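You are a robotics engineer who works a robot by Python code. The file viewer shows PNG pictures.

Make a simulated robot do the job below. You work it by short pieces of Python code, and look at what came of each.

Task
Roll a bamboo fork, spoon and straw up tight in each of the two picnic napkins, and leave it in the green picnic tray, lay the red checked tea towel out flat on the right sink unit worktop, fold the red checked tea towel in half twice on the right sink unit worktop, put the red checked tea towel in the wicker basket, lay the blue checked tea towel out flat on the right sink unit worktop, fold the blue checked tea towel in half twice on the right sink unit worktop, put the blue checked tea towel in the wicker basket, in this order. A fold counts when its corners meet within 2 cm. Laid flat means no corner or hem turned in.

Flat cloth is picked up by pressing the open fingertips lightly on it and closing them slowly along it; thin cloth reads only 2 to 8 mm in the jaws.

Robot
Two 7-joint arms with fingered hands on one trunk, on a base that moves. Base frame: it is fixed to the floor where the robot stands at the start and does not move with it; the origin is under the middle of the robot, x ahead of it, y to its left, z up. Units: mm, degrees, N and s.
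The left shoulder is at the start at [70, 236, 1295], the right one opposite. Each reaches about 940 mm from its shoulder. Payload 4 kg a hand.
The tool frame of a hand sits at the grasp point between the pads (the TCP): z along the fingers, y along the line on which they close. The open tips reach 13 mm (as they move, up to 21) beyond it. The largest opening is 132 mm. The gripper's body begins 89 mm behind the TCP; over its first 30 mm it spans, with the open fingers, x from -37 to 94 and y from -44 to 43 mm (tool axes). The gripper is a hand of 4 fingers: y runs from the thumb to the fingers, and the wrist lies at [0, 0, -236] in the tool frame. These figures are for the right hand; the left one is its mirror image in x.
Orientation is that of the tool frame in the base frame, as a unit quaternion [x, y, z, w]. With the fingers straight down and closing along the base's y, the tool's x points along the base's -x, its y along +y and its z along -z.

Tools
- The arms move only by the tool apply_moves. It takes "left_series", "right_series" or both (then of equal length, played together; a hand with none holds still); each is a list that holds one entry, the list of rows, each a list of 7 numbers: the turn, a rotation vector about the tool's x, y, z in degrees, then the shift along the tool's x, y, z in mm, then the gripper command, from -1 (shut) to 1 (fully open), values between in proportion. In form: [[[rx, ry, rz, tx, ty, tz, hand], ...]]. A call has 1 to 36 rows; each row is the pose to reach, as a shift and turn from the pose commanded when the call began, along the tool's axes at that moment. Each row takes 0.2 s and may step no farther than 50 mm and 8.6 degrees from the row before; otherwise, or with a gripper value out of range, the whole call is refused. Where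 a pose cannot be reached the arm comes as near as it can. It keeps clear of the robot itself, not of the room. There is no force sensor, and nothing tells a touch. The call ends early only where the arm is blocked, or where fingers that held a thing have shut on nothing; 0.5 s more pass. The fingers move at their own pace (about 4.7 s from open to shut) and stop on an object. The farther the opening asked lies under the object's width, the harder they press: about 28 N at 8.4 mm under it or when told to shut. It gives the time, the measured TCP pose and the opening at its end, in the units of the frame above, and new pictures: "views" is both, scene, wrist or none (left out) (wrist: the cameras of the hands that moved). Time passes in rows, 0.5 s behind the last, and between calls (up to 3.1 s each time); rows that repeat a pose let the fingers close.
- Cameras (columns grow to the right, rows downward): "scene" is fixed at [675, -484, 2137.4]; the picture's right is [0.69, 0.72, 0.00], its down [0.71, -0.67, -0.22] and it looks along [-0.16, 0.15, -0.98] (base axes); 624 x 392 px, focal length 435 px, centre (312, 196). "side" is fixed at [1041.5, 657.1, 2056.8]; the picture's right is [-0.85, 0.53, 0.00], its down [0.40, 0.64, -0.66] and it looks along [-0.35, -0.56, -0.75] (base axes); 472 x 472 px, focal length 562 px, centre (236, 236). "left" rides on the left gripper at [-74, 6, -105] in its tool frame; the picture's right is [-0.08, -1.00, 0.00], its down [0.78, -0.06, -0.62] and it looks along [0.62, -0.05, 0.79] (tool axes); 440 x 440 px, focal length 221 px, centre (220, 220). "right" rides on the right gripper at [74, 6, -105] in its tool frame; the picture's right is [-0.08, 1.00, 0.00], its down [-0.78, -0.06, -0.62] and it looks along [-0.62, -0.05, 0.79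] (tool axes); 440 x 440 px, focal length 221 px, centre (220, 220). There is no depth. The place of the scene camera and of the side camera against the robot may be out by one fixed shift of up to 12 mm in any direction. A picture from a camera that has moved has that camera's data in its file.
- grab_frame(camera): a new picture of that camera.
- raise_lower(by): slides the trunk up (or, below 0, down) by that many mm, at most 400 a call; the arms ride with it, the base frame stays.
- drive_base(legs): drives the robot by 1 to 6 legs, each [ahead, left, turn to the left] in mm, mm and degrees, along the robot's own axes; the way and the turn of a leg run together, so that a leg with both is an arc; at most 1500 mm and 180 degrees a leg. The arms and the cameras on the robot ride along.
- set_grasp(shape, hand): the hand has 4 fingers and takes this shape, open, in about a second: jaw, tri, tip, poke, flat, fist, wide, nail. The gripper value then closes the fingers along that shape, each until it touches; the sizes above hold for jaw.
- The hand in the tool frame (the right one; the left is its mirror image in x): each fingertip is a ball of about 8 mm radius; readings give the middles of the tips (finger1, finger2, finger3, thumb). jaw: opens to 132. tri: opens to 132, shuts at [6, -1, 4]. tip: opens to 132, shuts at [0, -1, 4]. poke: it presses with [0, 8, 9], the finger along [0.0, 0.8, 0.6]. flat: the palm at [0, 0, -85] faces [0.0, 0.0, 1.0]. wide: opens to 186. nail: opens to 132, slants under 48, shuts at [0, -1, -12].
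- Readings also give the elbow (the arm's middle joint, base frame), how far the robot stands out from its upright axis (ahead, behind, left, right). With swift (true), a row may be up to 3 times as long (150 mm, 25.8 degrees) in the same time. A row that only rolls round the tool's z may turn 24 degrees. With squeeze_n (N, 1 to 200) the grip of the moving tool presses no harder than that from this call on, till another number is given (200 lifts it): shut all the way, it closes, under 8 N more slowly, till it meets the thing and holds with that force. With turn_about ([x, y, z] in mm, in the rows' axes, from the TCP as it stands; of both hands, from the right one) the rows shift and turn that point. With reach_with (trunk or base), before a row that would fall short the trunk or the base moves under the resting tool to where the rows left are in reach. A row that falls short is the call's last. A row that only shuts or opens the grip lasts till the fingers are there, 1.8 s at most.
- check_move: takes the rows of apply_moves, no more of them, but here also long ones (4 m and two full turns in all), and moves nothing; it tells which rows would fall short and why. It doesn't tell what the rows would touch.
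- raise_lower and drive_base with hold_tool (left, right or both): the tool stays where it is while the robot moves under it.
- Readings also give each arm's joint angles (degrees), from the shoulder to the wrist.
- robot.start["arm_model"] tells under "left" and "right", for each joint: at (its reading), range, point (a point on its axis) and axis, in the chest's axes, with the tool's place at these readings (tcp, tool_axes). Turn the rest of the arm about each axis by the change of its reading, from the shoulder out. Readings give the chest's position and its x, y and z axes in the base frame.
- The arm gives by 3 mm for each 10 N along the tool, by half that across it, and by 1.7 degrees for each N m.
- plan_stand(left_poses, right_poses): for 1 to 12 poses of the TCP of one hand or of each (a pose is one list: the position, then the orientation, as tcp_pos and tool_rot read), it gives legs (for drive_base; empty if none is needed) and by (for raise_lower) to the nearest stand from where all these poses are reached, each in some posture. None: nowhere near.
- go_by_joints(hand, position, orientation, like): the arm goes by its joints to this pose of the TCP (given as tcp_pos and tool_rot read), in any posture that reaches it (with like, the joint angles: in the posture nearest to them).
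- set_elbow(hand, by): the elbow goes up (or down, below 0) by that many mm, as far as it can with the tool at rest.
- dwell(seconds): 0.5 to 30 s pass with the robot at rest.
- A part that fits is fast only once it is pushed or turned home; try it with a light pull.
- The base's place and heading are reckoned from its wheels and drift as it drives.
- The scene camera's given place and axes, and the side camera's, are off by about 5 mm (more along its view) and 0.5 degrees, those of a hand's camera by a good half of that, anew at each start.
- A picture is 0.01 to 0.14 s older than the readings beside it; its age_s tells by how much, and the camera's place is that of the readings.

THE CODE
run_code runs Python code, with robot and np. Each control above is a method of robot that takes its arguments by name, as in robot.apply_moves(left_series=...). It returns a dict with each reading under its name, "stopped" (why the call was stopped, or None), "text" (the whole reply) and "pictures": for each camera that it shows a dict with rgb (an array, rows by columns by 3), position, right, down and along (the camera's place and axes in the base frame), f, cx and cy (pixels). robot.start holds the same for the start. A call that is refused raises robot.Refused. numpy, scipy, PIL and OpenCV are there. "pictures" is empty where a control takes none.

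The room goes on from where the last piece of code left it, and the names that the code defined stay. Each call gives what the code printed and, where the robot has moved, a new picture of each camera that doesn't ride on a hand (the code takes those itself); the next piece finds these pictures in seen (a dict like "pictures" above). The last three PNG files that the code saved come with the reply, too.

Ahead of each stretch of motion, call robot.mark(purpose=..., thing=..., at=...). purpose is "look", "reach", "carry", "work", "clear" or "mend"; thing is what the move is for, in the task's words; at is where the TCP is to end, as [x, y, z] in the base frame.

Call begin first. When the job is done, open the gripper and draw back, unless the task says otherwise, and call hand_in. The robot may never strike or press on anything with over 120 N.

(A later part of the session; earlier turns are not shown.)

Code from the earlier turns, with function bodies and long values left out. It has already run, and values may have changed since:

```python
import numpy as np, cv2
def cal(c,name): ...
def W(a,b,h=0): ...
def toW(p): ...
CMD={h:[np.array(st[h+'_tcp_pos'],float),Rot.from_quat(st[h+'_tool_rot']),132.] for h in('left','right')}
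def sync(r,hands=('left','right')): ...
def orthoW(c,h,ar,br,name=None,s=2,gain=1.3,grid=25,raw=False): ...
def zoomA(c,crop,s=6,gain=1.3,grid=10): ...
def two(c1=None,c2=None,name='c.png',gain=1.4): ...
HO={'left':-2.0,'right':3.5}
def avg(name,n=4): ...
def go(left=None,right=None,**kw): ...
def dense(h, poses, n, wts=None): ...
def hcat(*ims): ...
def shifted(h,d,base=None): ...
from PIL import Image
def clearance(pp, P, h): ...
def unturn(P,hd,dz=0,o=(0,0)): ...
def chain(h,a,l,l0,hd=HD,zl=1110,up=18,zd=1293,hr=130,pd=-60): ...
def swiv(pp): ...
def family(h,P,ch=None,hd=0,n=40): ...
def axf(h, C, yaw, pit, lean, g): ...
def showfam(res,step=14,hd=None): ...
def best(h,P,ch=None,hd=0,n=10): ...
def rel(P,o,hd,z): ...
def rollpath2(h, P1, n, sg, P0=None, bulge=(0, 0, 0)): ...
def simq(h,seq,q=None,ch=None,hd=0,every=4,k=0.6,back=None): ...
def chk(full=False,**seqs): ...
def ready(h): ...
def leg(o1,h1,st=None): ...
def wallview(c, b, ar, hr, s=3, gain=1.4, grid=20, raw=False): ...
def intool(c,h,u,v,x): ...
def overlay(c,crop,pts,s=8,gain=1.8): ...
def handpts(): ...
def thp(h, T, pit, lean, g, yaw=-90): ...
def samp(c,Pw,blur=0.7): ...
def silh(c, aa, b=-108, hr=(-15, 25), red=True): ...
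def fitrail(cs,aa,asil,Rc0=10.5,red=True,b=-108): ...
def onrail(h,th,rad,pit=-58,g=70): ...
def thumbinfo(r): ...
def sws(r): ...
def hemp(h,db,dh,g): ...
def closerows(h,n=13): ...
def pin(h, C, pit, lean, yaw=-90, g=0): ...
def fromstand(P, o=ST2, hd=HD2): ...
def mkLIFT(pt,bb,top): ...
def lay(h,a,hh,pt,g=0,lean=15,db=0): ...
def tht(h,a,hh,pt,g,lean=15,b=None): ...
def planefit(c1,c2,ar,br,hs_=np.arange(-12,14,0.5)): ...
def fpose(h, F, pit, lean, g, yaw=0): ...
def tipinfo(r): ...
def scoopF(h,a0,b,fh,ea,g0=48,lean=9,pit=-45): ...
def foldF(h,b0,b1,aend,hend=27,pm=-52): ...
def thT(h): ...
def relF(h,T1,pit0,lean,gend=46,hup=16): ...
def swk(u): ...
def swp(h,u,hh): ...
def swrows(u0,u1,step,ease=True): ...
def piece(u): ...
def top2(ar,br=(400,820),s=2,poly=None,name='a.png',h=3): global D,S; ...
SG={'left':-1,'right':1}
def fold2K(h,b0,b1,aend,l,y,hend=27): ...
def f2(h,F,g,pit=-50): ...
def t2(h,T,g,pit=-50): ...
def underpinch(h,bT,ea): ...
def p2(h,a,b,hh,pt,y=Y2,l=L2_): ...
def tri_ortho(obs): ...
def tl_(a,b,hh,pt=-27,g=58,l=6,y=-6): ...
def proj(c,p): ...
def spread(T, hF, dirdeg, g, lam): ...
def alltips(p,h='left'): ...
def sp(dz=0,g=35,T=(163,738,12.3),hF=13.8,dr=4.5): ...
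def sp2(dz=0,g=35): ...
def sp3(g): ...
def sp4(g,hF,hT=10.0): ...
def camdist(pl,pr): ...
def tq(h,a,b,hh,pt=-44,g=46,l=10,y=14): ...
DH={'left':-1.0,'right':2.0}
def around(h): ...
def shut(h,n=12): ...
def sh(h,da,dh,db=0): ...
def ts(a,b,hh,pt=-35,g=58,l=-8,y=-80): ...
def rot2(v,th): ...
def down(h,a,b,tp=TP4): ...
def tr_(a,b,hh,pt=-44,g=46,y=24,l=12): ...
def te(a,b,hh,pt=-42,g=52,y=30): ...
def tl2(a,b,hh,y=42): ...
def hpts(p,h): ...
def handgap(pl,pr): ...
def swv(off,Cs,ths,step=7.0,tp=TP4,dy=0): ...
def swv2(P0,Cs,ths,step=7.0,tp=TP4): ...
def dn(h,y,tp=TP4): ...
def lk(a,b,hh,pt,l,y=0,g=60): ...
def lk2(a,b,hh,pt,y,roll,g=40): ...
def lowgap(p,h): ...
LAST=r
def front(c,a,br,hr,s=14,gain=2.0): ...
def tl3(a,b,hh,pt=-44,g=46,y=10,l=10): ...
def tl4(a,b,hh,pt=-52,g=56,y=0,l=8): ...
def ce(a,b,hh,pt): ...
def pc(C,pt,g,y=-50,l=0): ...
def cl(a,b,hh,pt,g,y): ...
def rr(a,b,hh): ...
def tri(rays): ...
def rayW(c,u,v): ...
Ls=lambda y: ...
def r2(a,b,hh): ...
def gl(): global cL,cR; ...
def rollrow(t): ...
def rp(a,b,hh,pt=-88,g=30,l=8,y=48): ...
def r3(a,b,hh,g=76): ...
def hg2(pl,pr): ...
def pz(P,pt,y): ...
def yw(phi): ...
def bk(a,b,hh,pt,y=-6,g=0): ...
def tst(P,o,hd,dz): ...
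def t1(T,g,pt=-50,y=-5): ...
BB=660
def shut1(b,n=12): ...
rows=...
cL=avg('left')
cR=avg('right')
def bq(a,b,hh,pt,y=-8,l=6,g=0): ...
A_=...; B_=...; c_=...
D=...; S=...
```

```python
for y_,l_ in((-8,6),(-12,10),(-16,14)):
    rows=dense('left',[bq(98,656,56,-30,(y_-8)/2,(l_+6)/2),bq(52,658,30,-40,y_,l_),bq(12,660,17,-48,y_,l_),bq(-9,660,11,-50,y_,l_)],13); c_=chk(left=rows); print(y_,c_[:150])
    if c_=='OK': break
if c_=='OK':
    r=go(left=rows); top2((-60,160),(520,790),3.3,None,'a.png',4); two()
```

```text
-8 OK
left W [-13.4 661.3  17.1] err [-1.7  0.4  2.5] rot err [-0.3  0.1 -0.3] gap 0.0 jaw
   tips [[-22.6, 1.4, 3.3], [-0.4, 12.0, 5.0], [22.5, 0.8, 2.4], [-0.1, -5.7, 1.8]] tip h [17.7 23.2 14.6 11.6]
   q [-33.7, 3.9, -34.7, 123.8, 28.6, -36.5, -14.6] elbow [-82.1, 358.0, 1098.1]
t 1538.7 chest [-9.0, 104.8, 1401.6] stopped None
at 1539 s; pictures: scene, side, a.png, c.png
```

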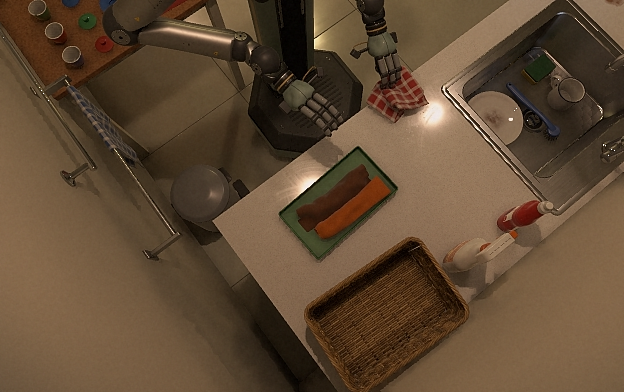

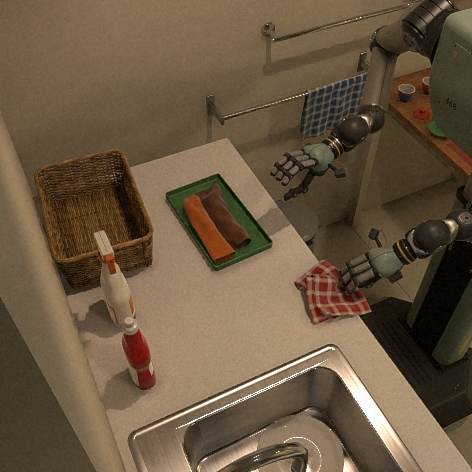

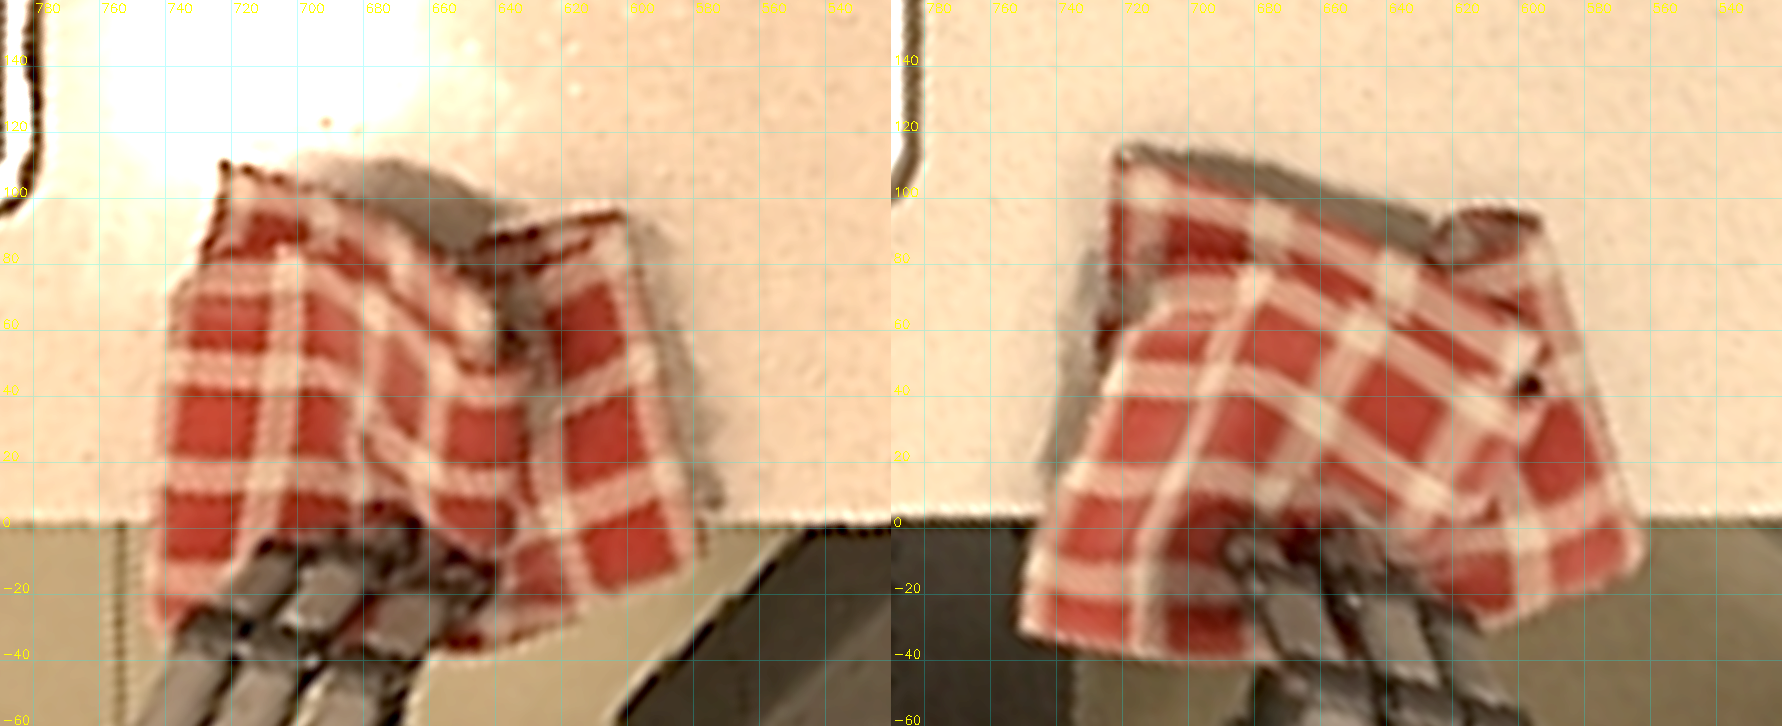

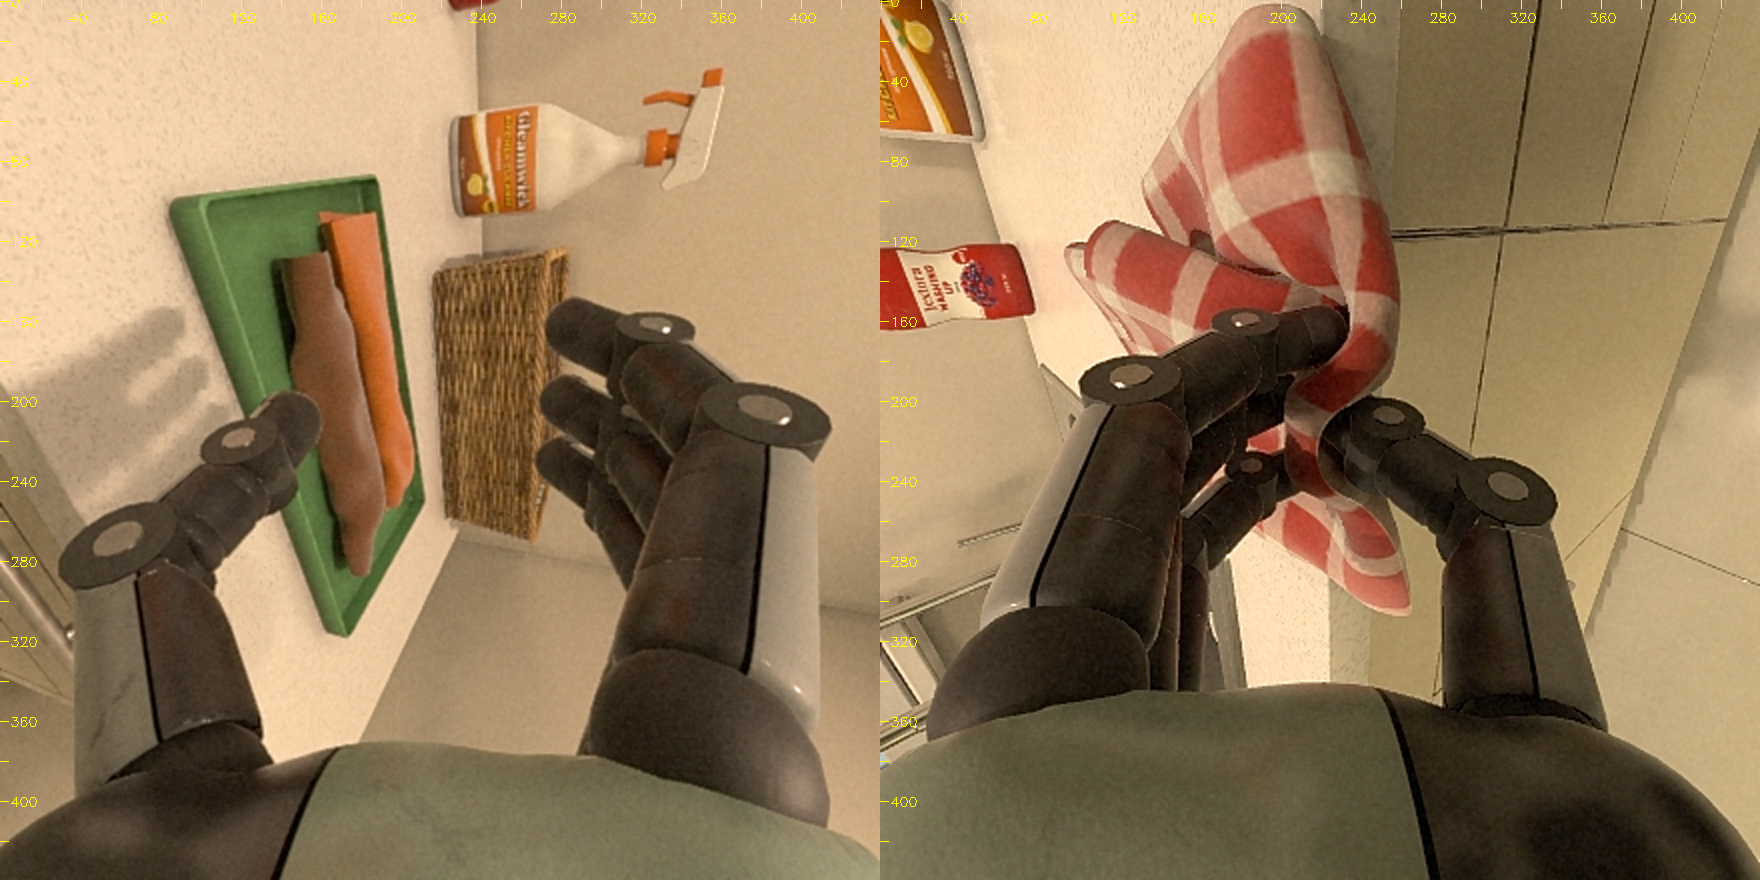

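```python
def t3(h,T,g,pt=-50,y=21): return thp(h,T,pt,10,g,SG[h]*y)
BT3={'left':723,'right':596}
Ll_=dense('left',[t3('left',(-17,662,-10),26,-56,10),t3('left',(-24,672,-34),62,-62,14),t3('left',(-24,705,-38),64,-58,20),t3('left',(-16,723,-33),60,-50)],18,wts=[4,5,5,4])
Rr_=dense('right',[tq('right',-20,470,60,-62,66,10,12),t3('right',(-48,545,5),66,-56),t3('right',(-42,580,-28),66,-52),t3('right',(-26,592,-34),64),t3('right',(-16,596,-28),58)],18,wts=[5,5,3,2.5,2])
print([handgap(a,b) for a,b in zip(Ll_,Rr_)],[lowgap(p,'right') for p in Rr_])
if min(handgap(a,b) for a,b in zip(Ll_,Rr_))>=8:
    r=go(left=Ll_,right=Rr_); top2((-60,160),(520,790),3.3,None,'a.png',4); two()
```

```text
[132, 126, 119, 111, 103, 93, 81, 69, 57, 47, 36, 27, 23, 22, 20, 21, 22, 23] [76, 71, 68, 64, 59, 51, 44, 40, 39, 39, 39, 32, 23, 18, 14, 13, 10, 7]
left W [4.100e+00 7.151e+02 4.000e-01] err [-1.4 -0.4  0.2] rot err [-0.1  0.1 -0.1] gap 59.6 jaw
   tips [[-23.3, 38.1, 4.6], [-0.1, 37.8, 5.6], [23.3, 38.3, 5.3], [0.4, -38.4, 4.5]] tip h [ 29.3  25.8  23.8 -31.9]
   q [-26.2, 28.7, -22.9, 123.4, -9.1, -35.6, 24.4] elbow [-5.1, 500.1, 1110.0]
right W [  4.8 603.9   4.1] err [-0.   0.7 -0.3] rot err [-0.1 -0.   0.1] gap 57.4 jaw
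   tips [[23.4, 38.1, 4.7], [-0.2, 37.2, 4.9], [-23.6, 37.3, 4.4], [-0.5, -38.2, 3.1]] tip h [ 33.   29.5  27.3 -27.2]
   q [-12.5, 30.8, -45.1, 120.9, 7.5, -41.3, 23.0] elbow [-30.1, -288.0, 1094.0]
t 1543.5 chest [-7.8, 106.1, 1401.3] stopped None
at 1544 s; pictures: scene, side, a.png, c.png
```

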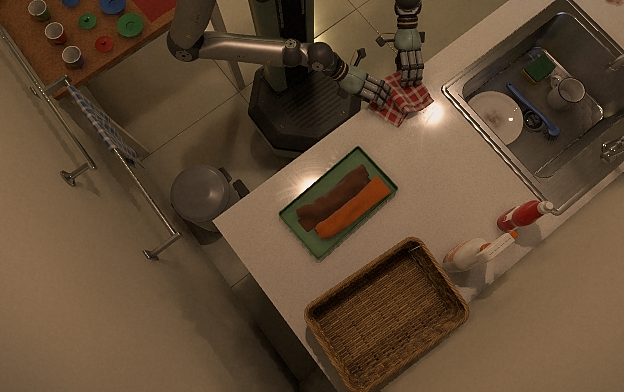

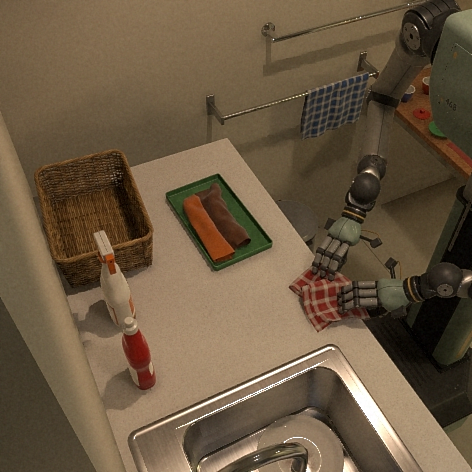

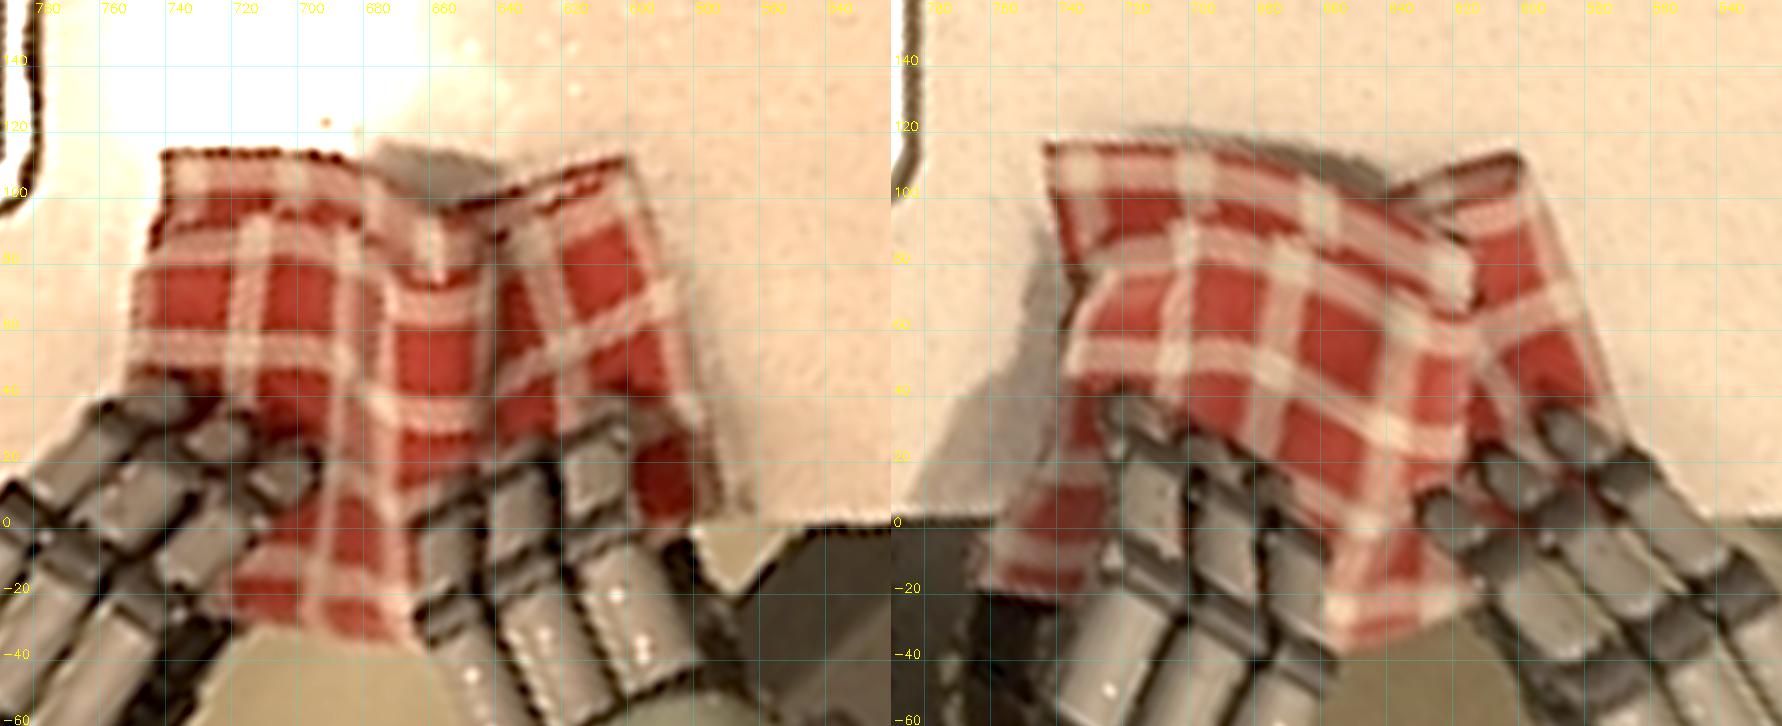

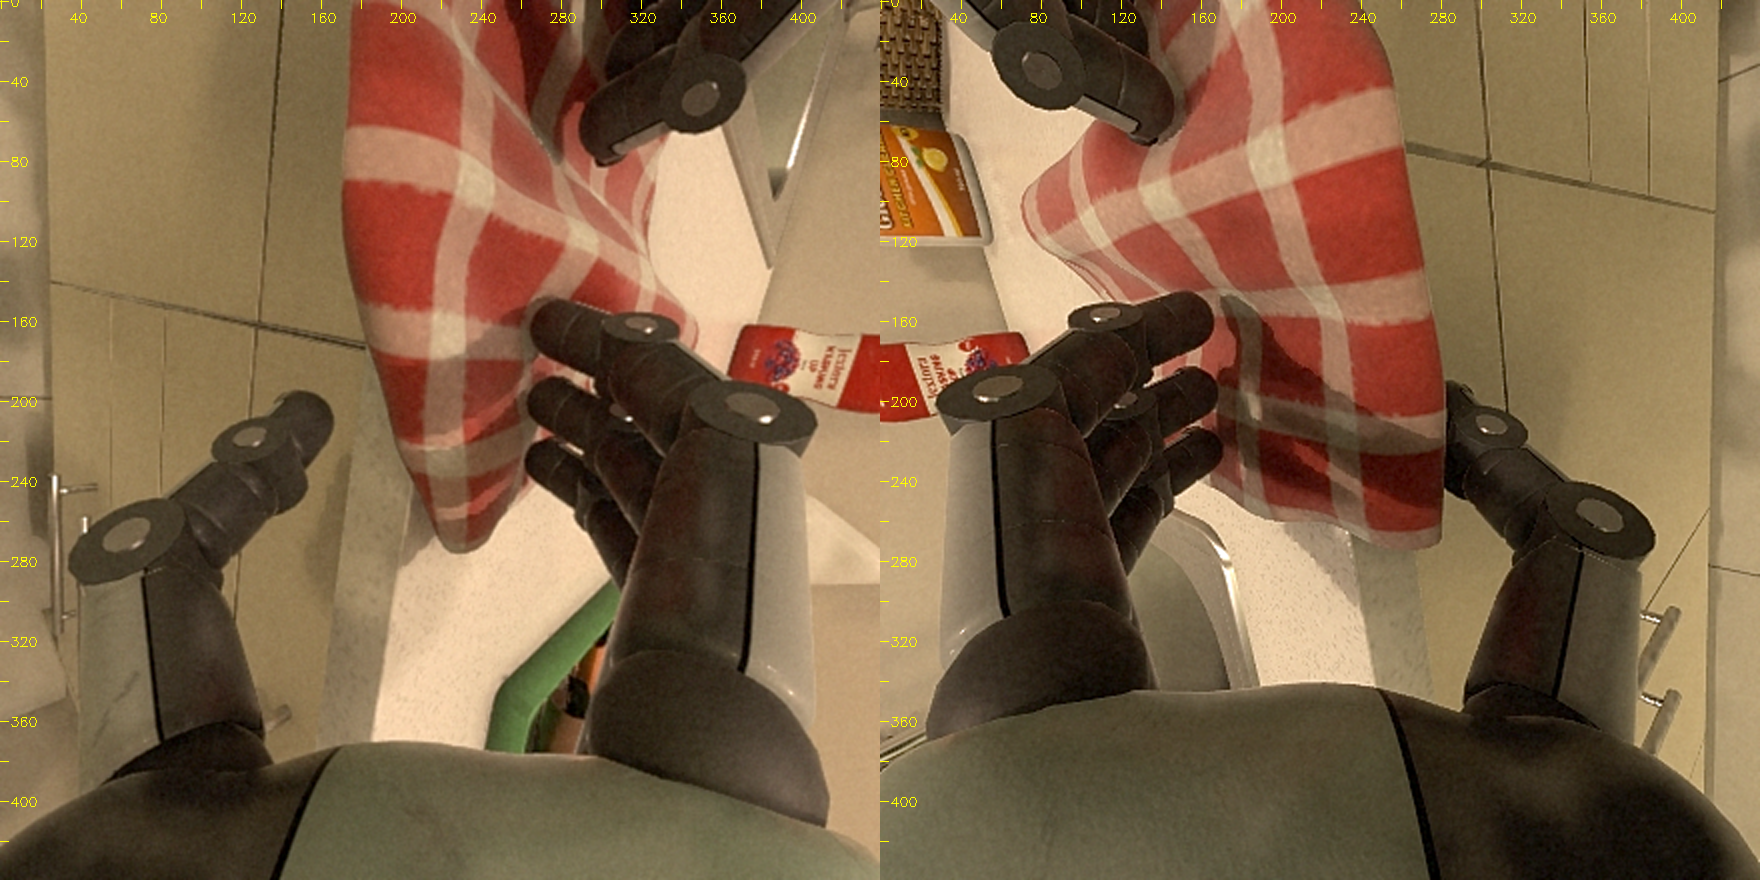

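```python
b0=CMD['right']
Rr_=[shifted('right',(0,-1,-8),b0),shifted('right',(0,-2,-15.5),b0)]+[shifted('right',(-17*t,-2-20*t,-16.5),b0) for t in np.linspace(0,1,8)]+[shifted('right',(-14,-22,-6),b0),shifted('right',(-5,-22,-1),b0),shifted('right',(0,-22,-1),b0)]
Ll_=dense('left',[t3('left',(-16,734,-32),59)],5)
r=go(left=Ll_,right=Rr_); top2((-60,160),(520,790),3.3,None,'a.png',4); two()
```

```text
left W [  4.  726.    1.7] err [-1.1 -0.7  0.9] rot err [-0.1  0.1 -0.1] gap 59.4 jaw
   tips [[-23.3, 38.1, 4.6], [-0.1, 37.8, 5.6], [23.3, 38.3, 5.3], [0.4, -38.4, 4.5]] tip h [ 30.6  27.1  25.1 -30.6]
   q [-26.8, 30.3, -21.5, 123.9, -10.4, -34.6, 26.3] elbow [-3.8, 510.1, 1114.9]
right W [  5.  581.9   3.8] err [0.2 0.7 0.4] rot err [-0.1 -0.   0.1] gap 57.2 jaw
   tips [[23.4, 38.1, 4.7], [-0.1, 35.2, 5.4], [-23.6, 37.3, 4.4], [-0.5, -38.2, 3.1]] tip h [ 32.7  27.4  27.  -27.5]
   q [-13.4, 34.3, -42.9, 122.0, 4.6, -39.7, 26.7] elbow [-34.0, -307.0, 1104.9]
t 1546.6 chest [-7.6, 106.2, 1401.3] stopped None
at 1547 s; pictures: scene, side, a.png, c.png
```

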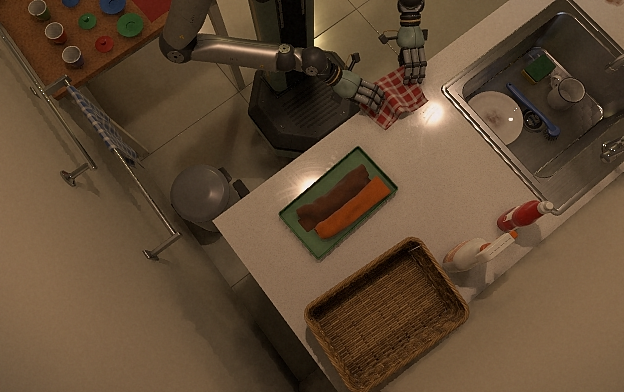

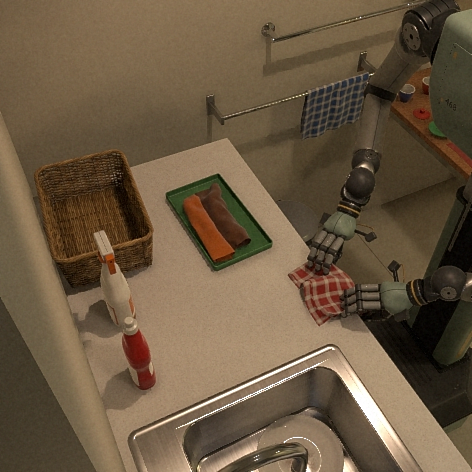

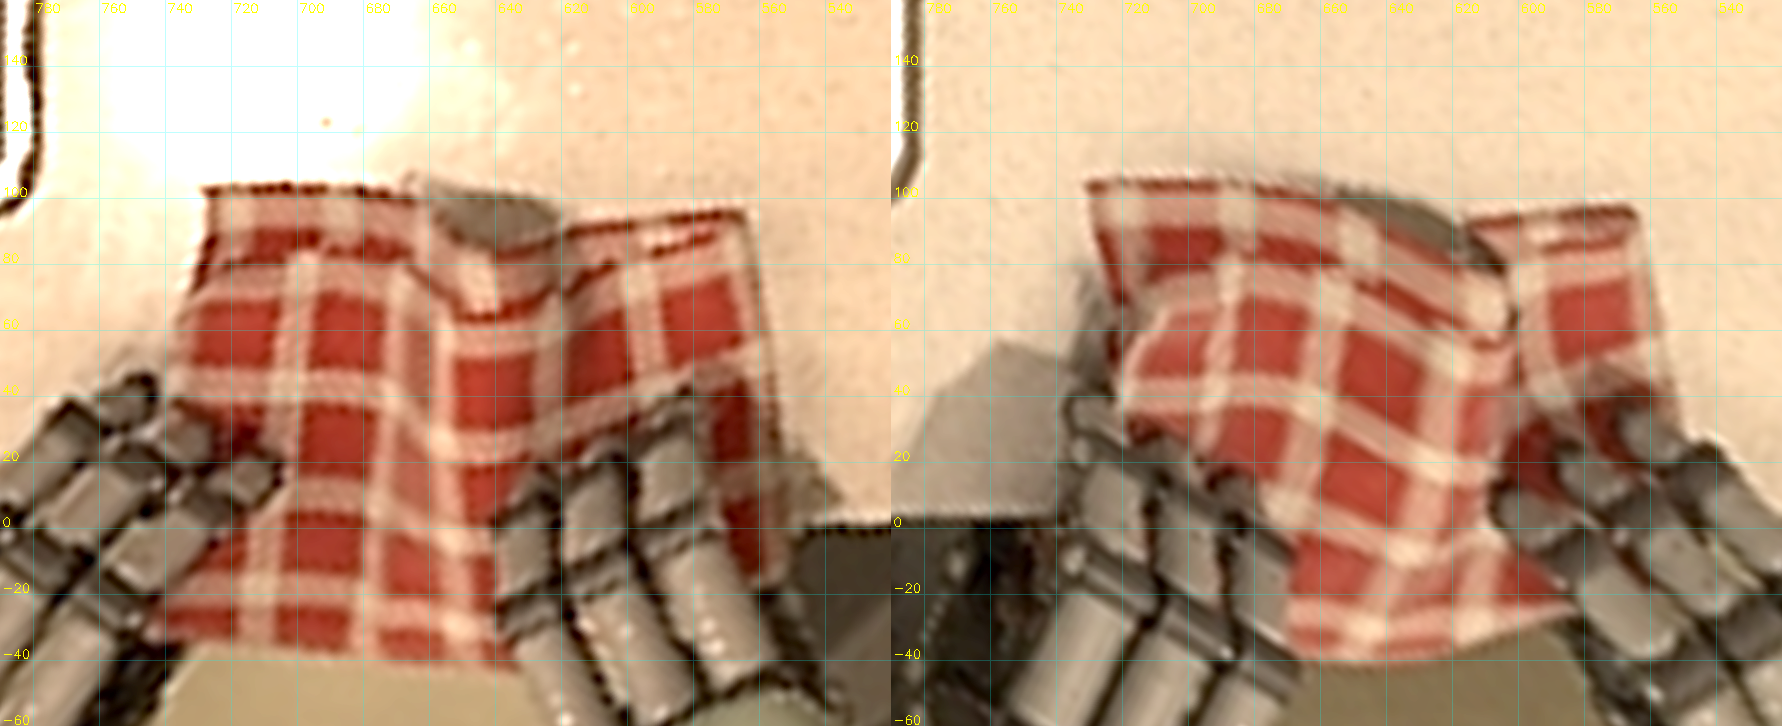

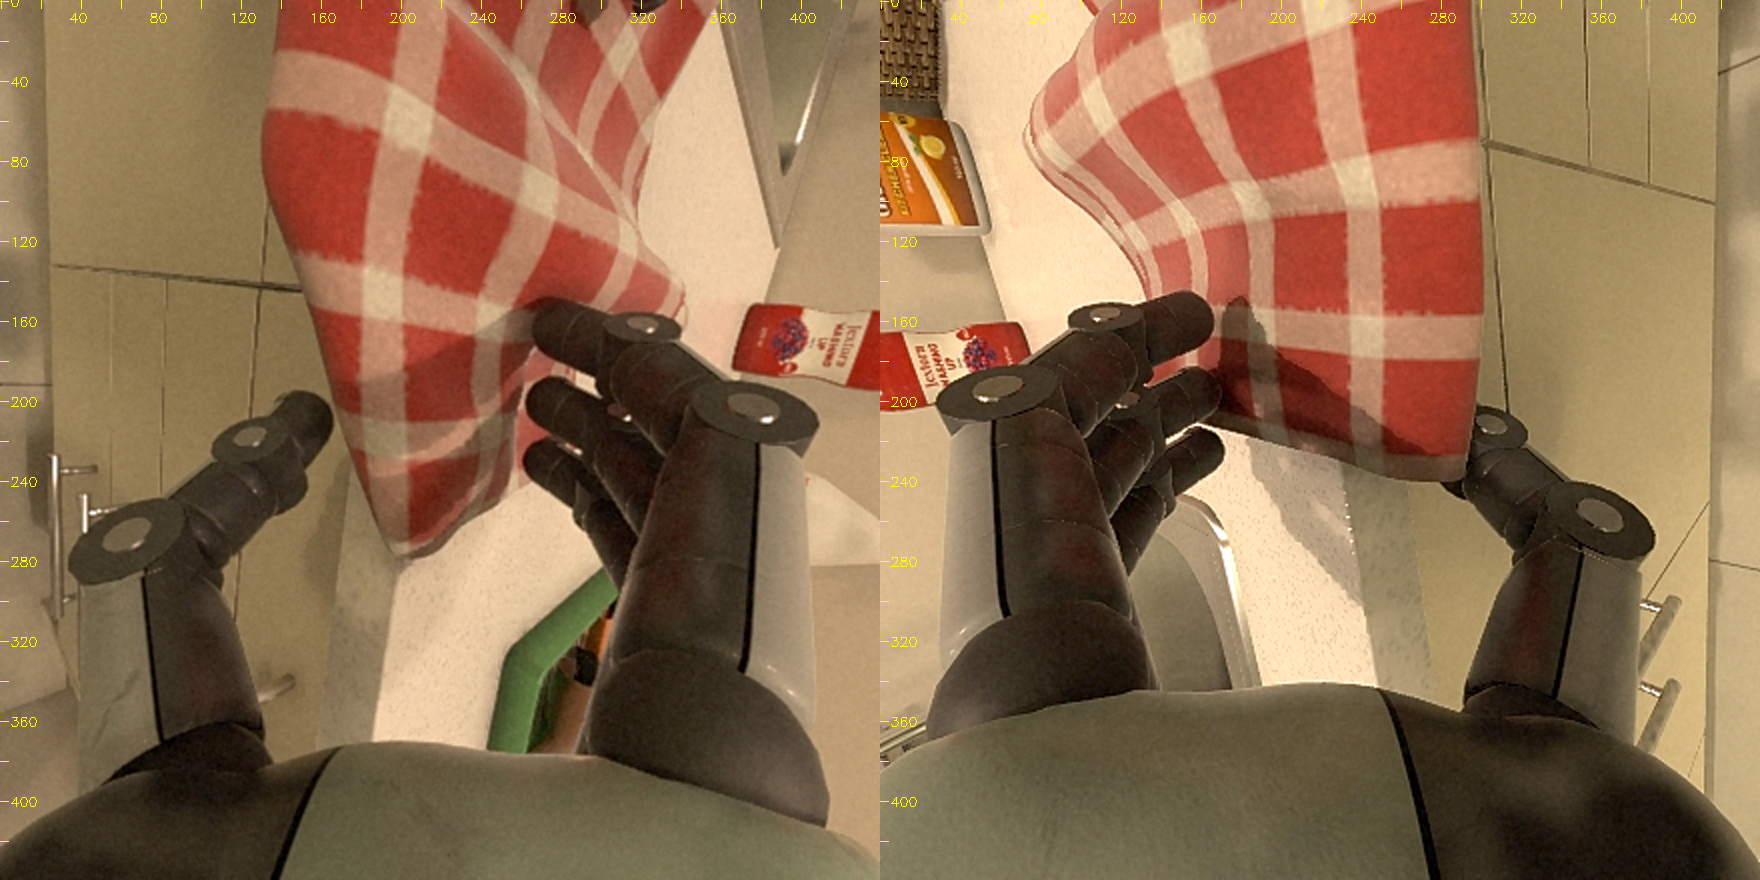

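```python
def shut3(h,b,n=12):
    g0=CMD[h][2]; T0=np.array(alltips(CMD[h],h)[3]); out=[]
    for t in np.linspace(0,1,n+1)[1:]: out.append(t3(h,(T0[0]+(-12-T0[0])*min(1,1.6*t),T0[1]+(b-T0[1])*min(1,3*t),T0[2]+(2+DH[h]-T0[2])*t),g0*(1-t)))
    return out+[out[-1]]*2
r=go(left=shut3('left',724),right=shut3('right',579),squeeze_n=12)
robot.mark(purpose='carry',thing='red checked tea towel',at=W(490,300,76).tolist())
def bb(h,a,bc,hh,pt,S_=152,y=17,g=0,rot=0):
    d=rot2(np.array([0,S_/2*(1 if h=='left' else -1)]),rot); return axf(h,(a+d[0],bc+d[1],hh-HO[h]+(2 if h=='right' else 0)),SG[h]*y+rot,pt,10,g)
rows={h:dense(h,[bb(h,10,648,36,-50,146,21),bb(h,55,646,92,-52,150,19),bb(h,110,644,150,-56,153),bb(h,170,640,215,-62,153)],13) for h in('left','right')}
print([handgap(a,b) for a,b in zip(rows['left'],rows['right'])])
r=go(**rows)
LAYB=[(520,300,-68),(548,200,-58),(552,140,-52),(543,121,-46),(520,100,-39),(490,76,-33)]
for o,hd in(((-345,480),-10),((-335,475),-12),((-335,475),-8)):
  for dz in(0,70):
    P={h:[fromstand(bb(h,a,228,hh,pt,rot=-3.5),W(*o,0),hd) for a,hh,pt in LAYB] for h in rows}
    print(o,hd,dz,chk(**{h:[(q[0]+[0,0,dz],q[1],q[2]) for q in P[h]] for h in P})[:170])
two()
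```

```text
left W [ -9.7 723.   12.3] err [-1.1 -0.5  1.1] rot err [-0.   0.  -0.2] gap 9.0 jaw
   tips [[-23.0, 7.6, 3.3], [-0.2, 13.5, 5.0], [22.8, 7.3, 2.8], [-0.3, -6.5, 0.3]] tip h [18.6 19.5 13.5  7.2]
   q [-29.2, 30.7, -21.7, 126.8, -8.8, -35.7, 25.1] elbow [-15.0, 511.8, 1121.3]
right W [ -8.3 580.2  14.4] err [0.3 0.6 0.2] rot err [-0.1 -0.1  0. ] gap 10.1 jaw
   tips [[23.1, 9.2, 3.3], [-0.2, 12.4, 4.8], [-23.0, 7.7, 2.9], [0.2, -7.0, 0.3]] tip h [21.9 20.9 15.9  8.9]
   q [-15.4, 35.4, -43.1, 124.9, 6.5, -40.6, 25.2] elbow [-43.9, -312.0, 1110.1]
t 1549.9 chest [-8.0, 106.2, 1401.3] stopped None
[58, 61, 61, 60, 59, 59, 59, 59, 59, 60, 61, 62, 62]
left W [166.6 717.3 218.6] err [-0.4 -1.   0.6] rot err [ 0.3 -0.  -0.2] gap 1.5 jaw
   tips [[-22.2, 7.8, 5.3], [0.2, 12.6, 5.5], [23.2, 1.7, 3.6], [-0.4, -6.1, 2.2]] tip h [224.9 227.1 216.5 212.2]
   q [7.5, 28.9, -15.6, 129.7, -40.9, -51.1, 61.6] elbow [176.1, 484.1, 1099.9]
right W [167.9 563.  220.7] err [1.  1.2 0.7] rot err [ 0.1 -0.1  0.4] gap 4.4 jaw
   tips [[23.2, 7.0, 4.4], [-0.5, 12.5, 6.1], [-23.0, 4.8, 2.2], [0.7, -7.0, 0.8]] tip h [226.8 228.9 221.9 214.2]
   q [14.2, 31.1, -27.0, 128.0, -33.6, -53.2, 62.4] elbow [116.0, -314.1, 1113.1]
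t 1553.0 chest [-4.9, 106.0, 1400.8] stopped None
(-345, 480) -10 0 left hand would fall short: row 2, 3, 4, 5, 6 (row 2: the arm is stretched; short by 19.0 mm and 2.0 degrees; no clear posture reaches the last pose from here; it does wi
(-345, 480) -10 70 left hand would fall short: row 3, 4, 5, 6 (row 3: the arm is stretched; short by 55.0 mm and 5.0 degrees; no clear posture reaches the last pose from here; it does with 
(-335, 475) -12 0 left hand would fall short: row 3, 4, 5, 6 (row 3: the arm is stretched; short by 37.0 mm and 4.0 degrees; the last pose is in reach with the trunk moved by -100.0 mm; wi
(-335, 475) -12 70 left hand would fall short: row 3, 4, 5, 6 (row 3: the arm is stretched; short by 5.0 mm and 0.0 degrees; the last pose is in reach with the trunk moved by -50.0 mm; with
(-335, 475) -8 0 left hand would fall short: row 2, 3, 4, 5, 6 (row 2: the arm is stretched; short by 14.0 mm and 1.0 degrees; no clear posture reaches the last pose from here; it does wi
(-335, 475) -8 70 left hand would fall short: row 3, 4, 5, 6 (row 3: joint 2 at its end (1 is at the shoulder); short by 41.0 mm and 4.0 degrees; no clear posture reaches the last pose fro
at 1554 s; pictures: scene, side, c.png
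```

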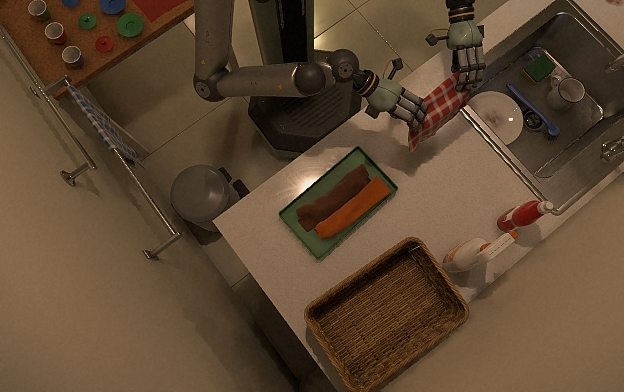

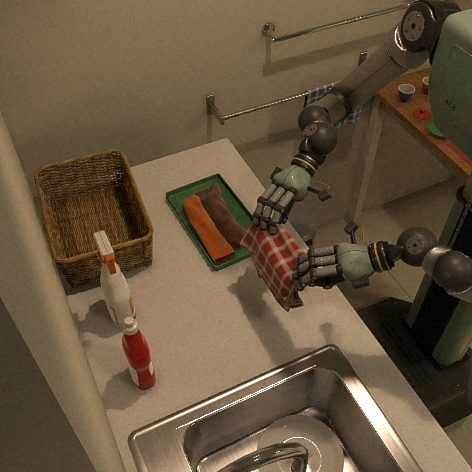

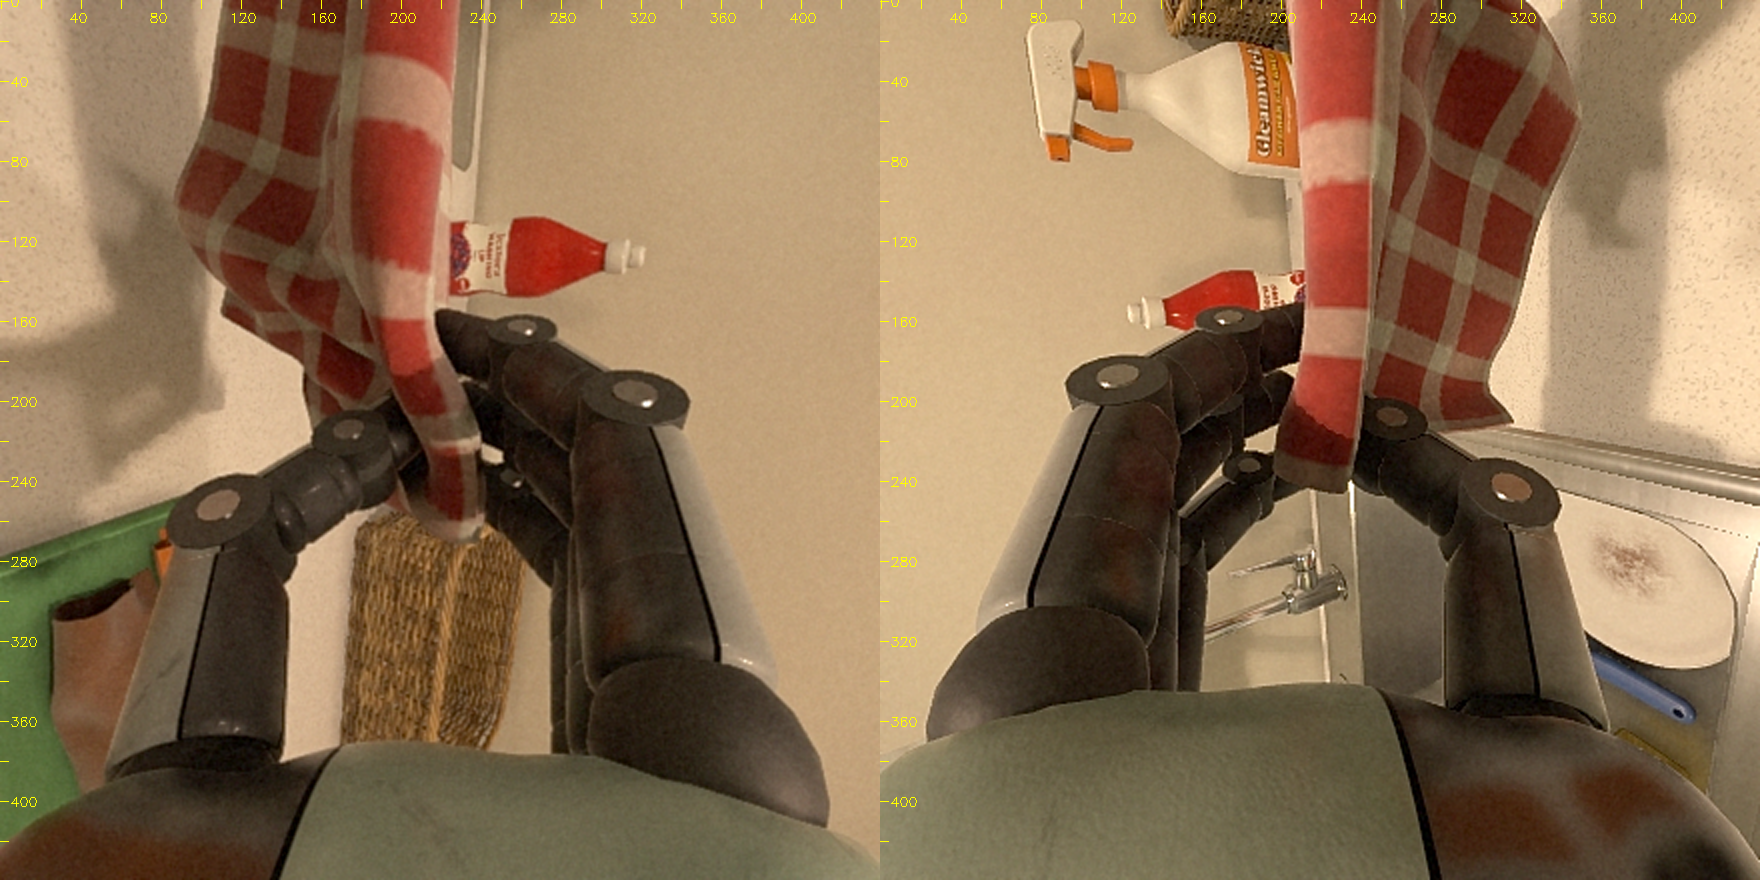

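```python
def tb(o,hd,dz,bc):
    P={h:[fromstand(bb(h,a,bc,hh,pt,rot=-5),W(*o,0),hd) for a,hh,pt in LAYB] for h in('left','right')}
    return chk(**{h:[(q[0]+[0,0,dz],q[1],q[2]) for q in P[h]] for h in P})[:100]
for o in((-335,472),):
  for hd in(-12,-15,-18):
    for dz in(130,190): print(o,hd,dz,tb(o,hd,dz,235))
```

```text
(-335, 472) -12 130 OK
(-335, 472) -12 190 OK
(-335, 472) -15 130 OK
(-335, 472) -15 190 OK
(-335, 472) -18 130 right hand would fall short: row 4 (row 4: the arm is stretched; short by 9.0 mm and 3.0 degrees; an
(-335, 472) -18 190 OK
at 1554 s; pictures: scene, side
```

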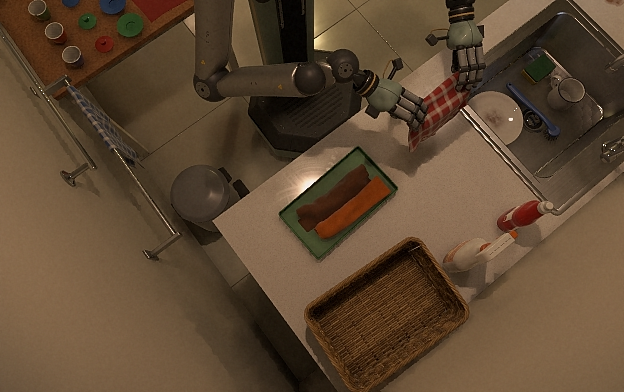

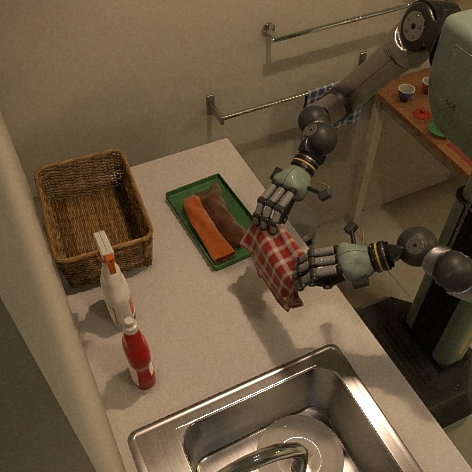

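```python
ST3=W(-336,474,0); HD3=-13.5
r=robot.drive_base(legs=[leg(ST3,HD3)]); LAST=r; sync(r); print(r['stopped'],r['robot x, y, heading'],toW(np.r_[r['robot x, y, heading'][:2],0]).round(0))
def BBk(h,a,hh,pt,g=0,bc=232): return bb(h,a,bc,hh,pt,153,rot=-5,g=g)
for h in CMD:
    if h in('left','right'): CMD[h][2]=0.0
rows={h:dense(h,[bb(h,300,365,290,-66,153,rot=-7),bb(h,420,280,335,-66,153,rot=-6),BBk(h,540,338,-60)],14) for h in('left','right')}
r=go(**rows)
S=cal(avg('scene',2),'scene'); D=cal(avg('side',2),'side'); two()
```

```text
None [47.7, -59.1, -13.6] [-332.  470. -910.]
left W [543.8 308.5 342. ] err [-0.  -1.6  0.9] rot err [-0.2 -0.3 -0.1] gap 1.5 jaw
   tips [[-22.8, 6.1, 3.7], [0.2, 12.6, 5.5], [23.2, 1.7, 3.6], [-0.4, -6.1, 2.2]] tip h [347.6 350.2 339.6 335.7]
   q [66.5, -1.2, -29.1, 50.3, -30.6, -42.2, 46.0] elbow [482.9, 55.0, 1287.9]
right W [532.1 154.6 342.8] err [ 1.9  0.3 -0.3] rot err [-0.1  0.3 -0. ] gap 4.4 jaw
   tips [[23.2, 7.0, 4.4], [-0.5, 12.5, 6.1], [-23.0, 4.8, 2.2], [0.7, -7.0, 0.8]] tip h [348.8 350.6 343.8 336.4]
   q [72.2, 20.2, -26.2, 41.5, -53.9, -20.2, 45.7] elbow [344.1, -482.0, 1327.1]
t 1559.5 chest [51.8, -58.6, 1400.8] stopped None
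at 1560 s; pictures: scene, side, c.png
```

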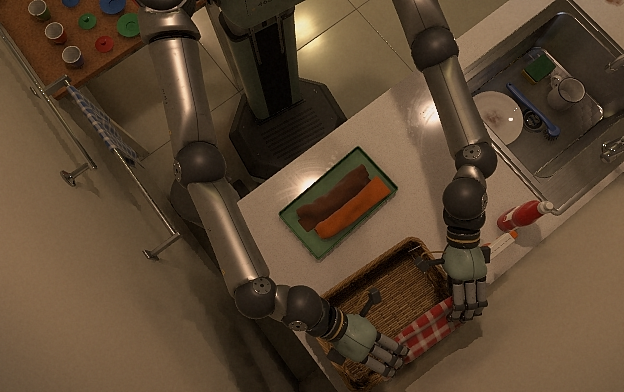

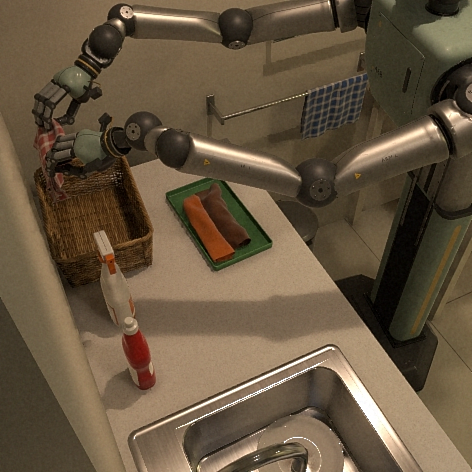

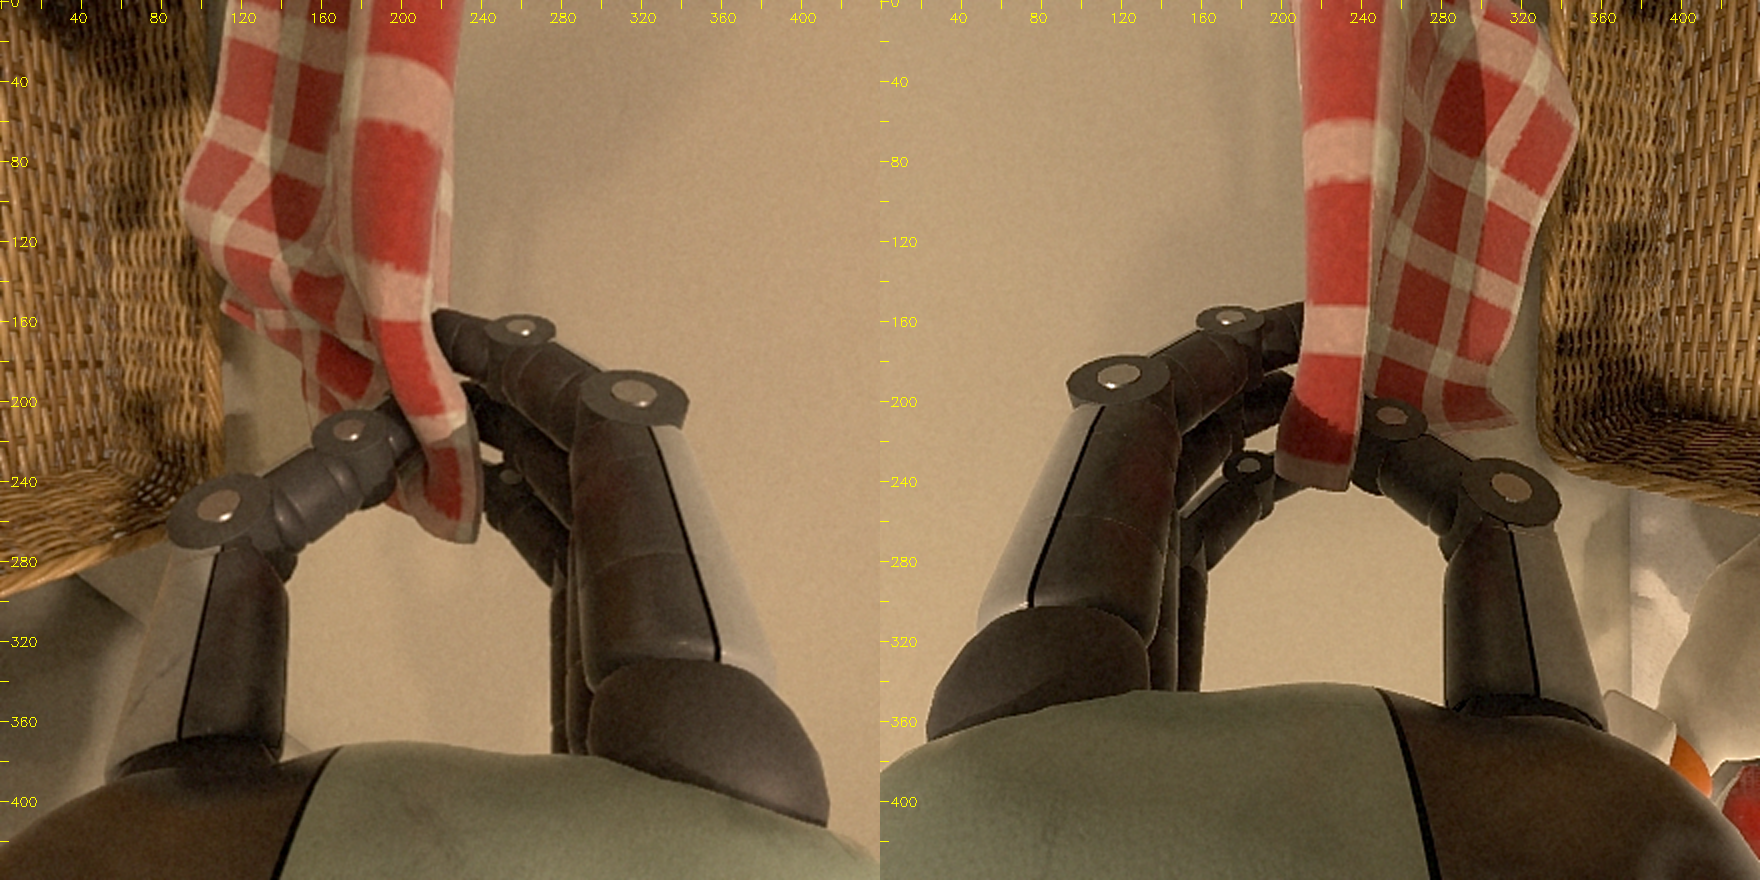

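```python
HH=('left','right')
r=go(**{h:dense(h,[BBk(h,522,325,-52)],3) for h in HH},quiet=True)
r=robot.raise_lower(by=-145); LAST=r; sync(r)
for h in HH: CMD[h][2]=0.0
cL=avg('left',2); cR=avg('right',2); two(cR,cL)
print(toW(CMD['left'][0]).round(0),r['stopped'])
Image.fromarray(hcat(orthoW(cL,55,(380,640),(60,400),s=2.6,gain=1.8,grid=20),orthoW(cR,55,(380,640),(60,400),s=2.6,gain=1.8,grid=20))).save('a.png')
```

```text
[526. 309. 185.] None
at 1564 s; pictures: scene, side, c.png, a.png
```

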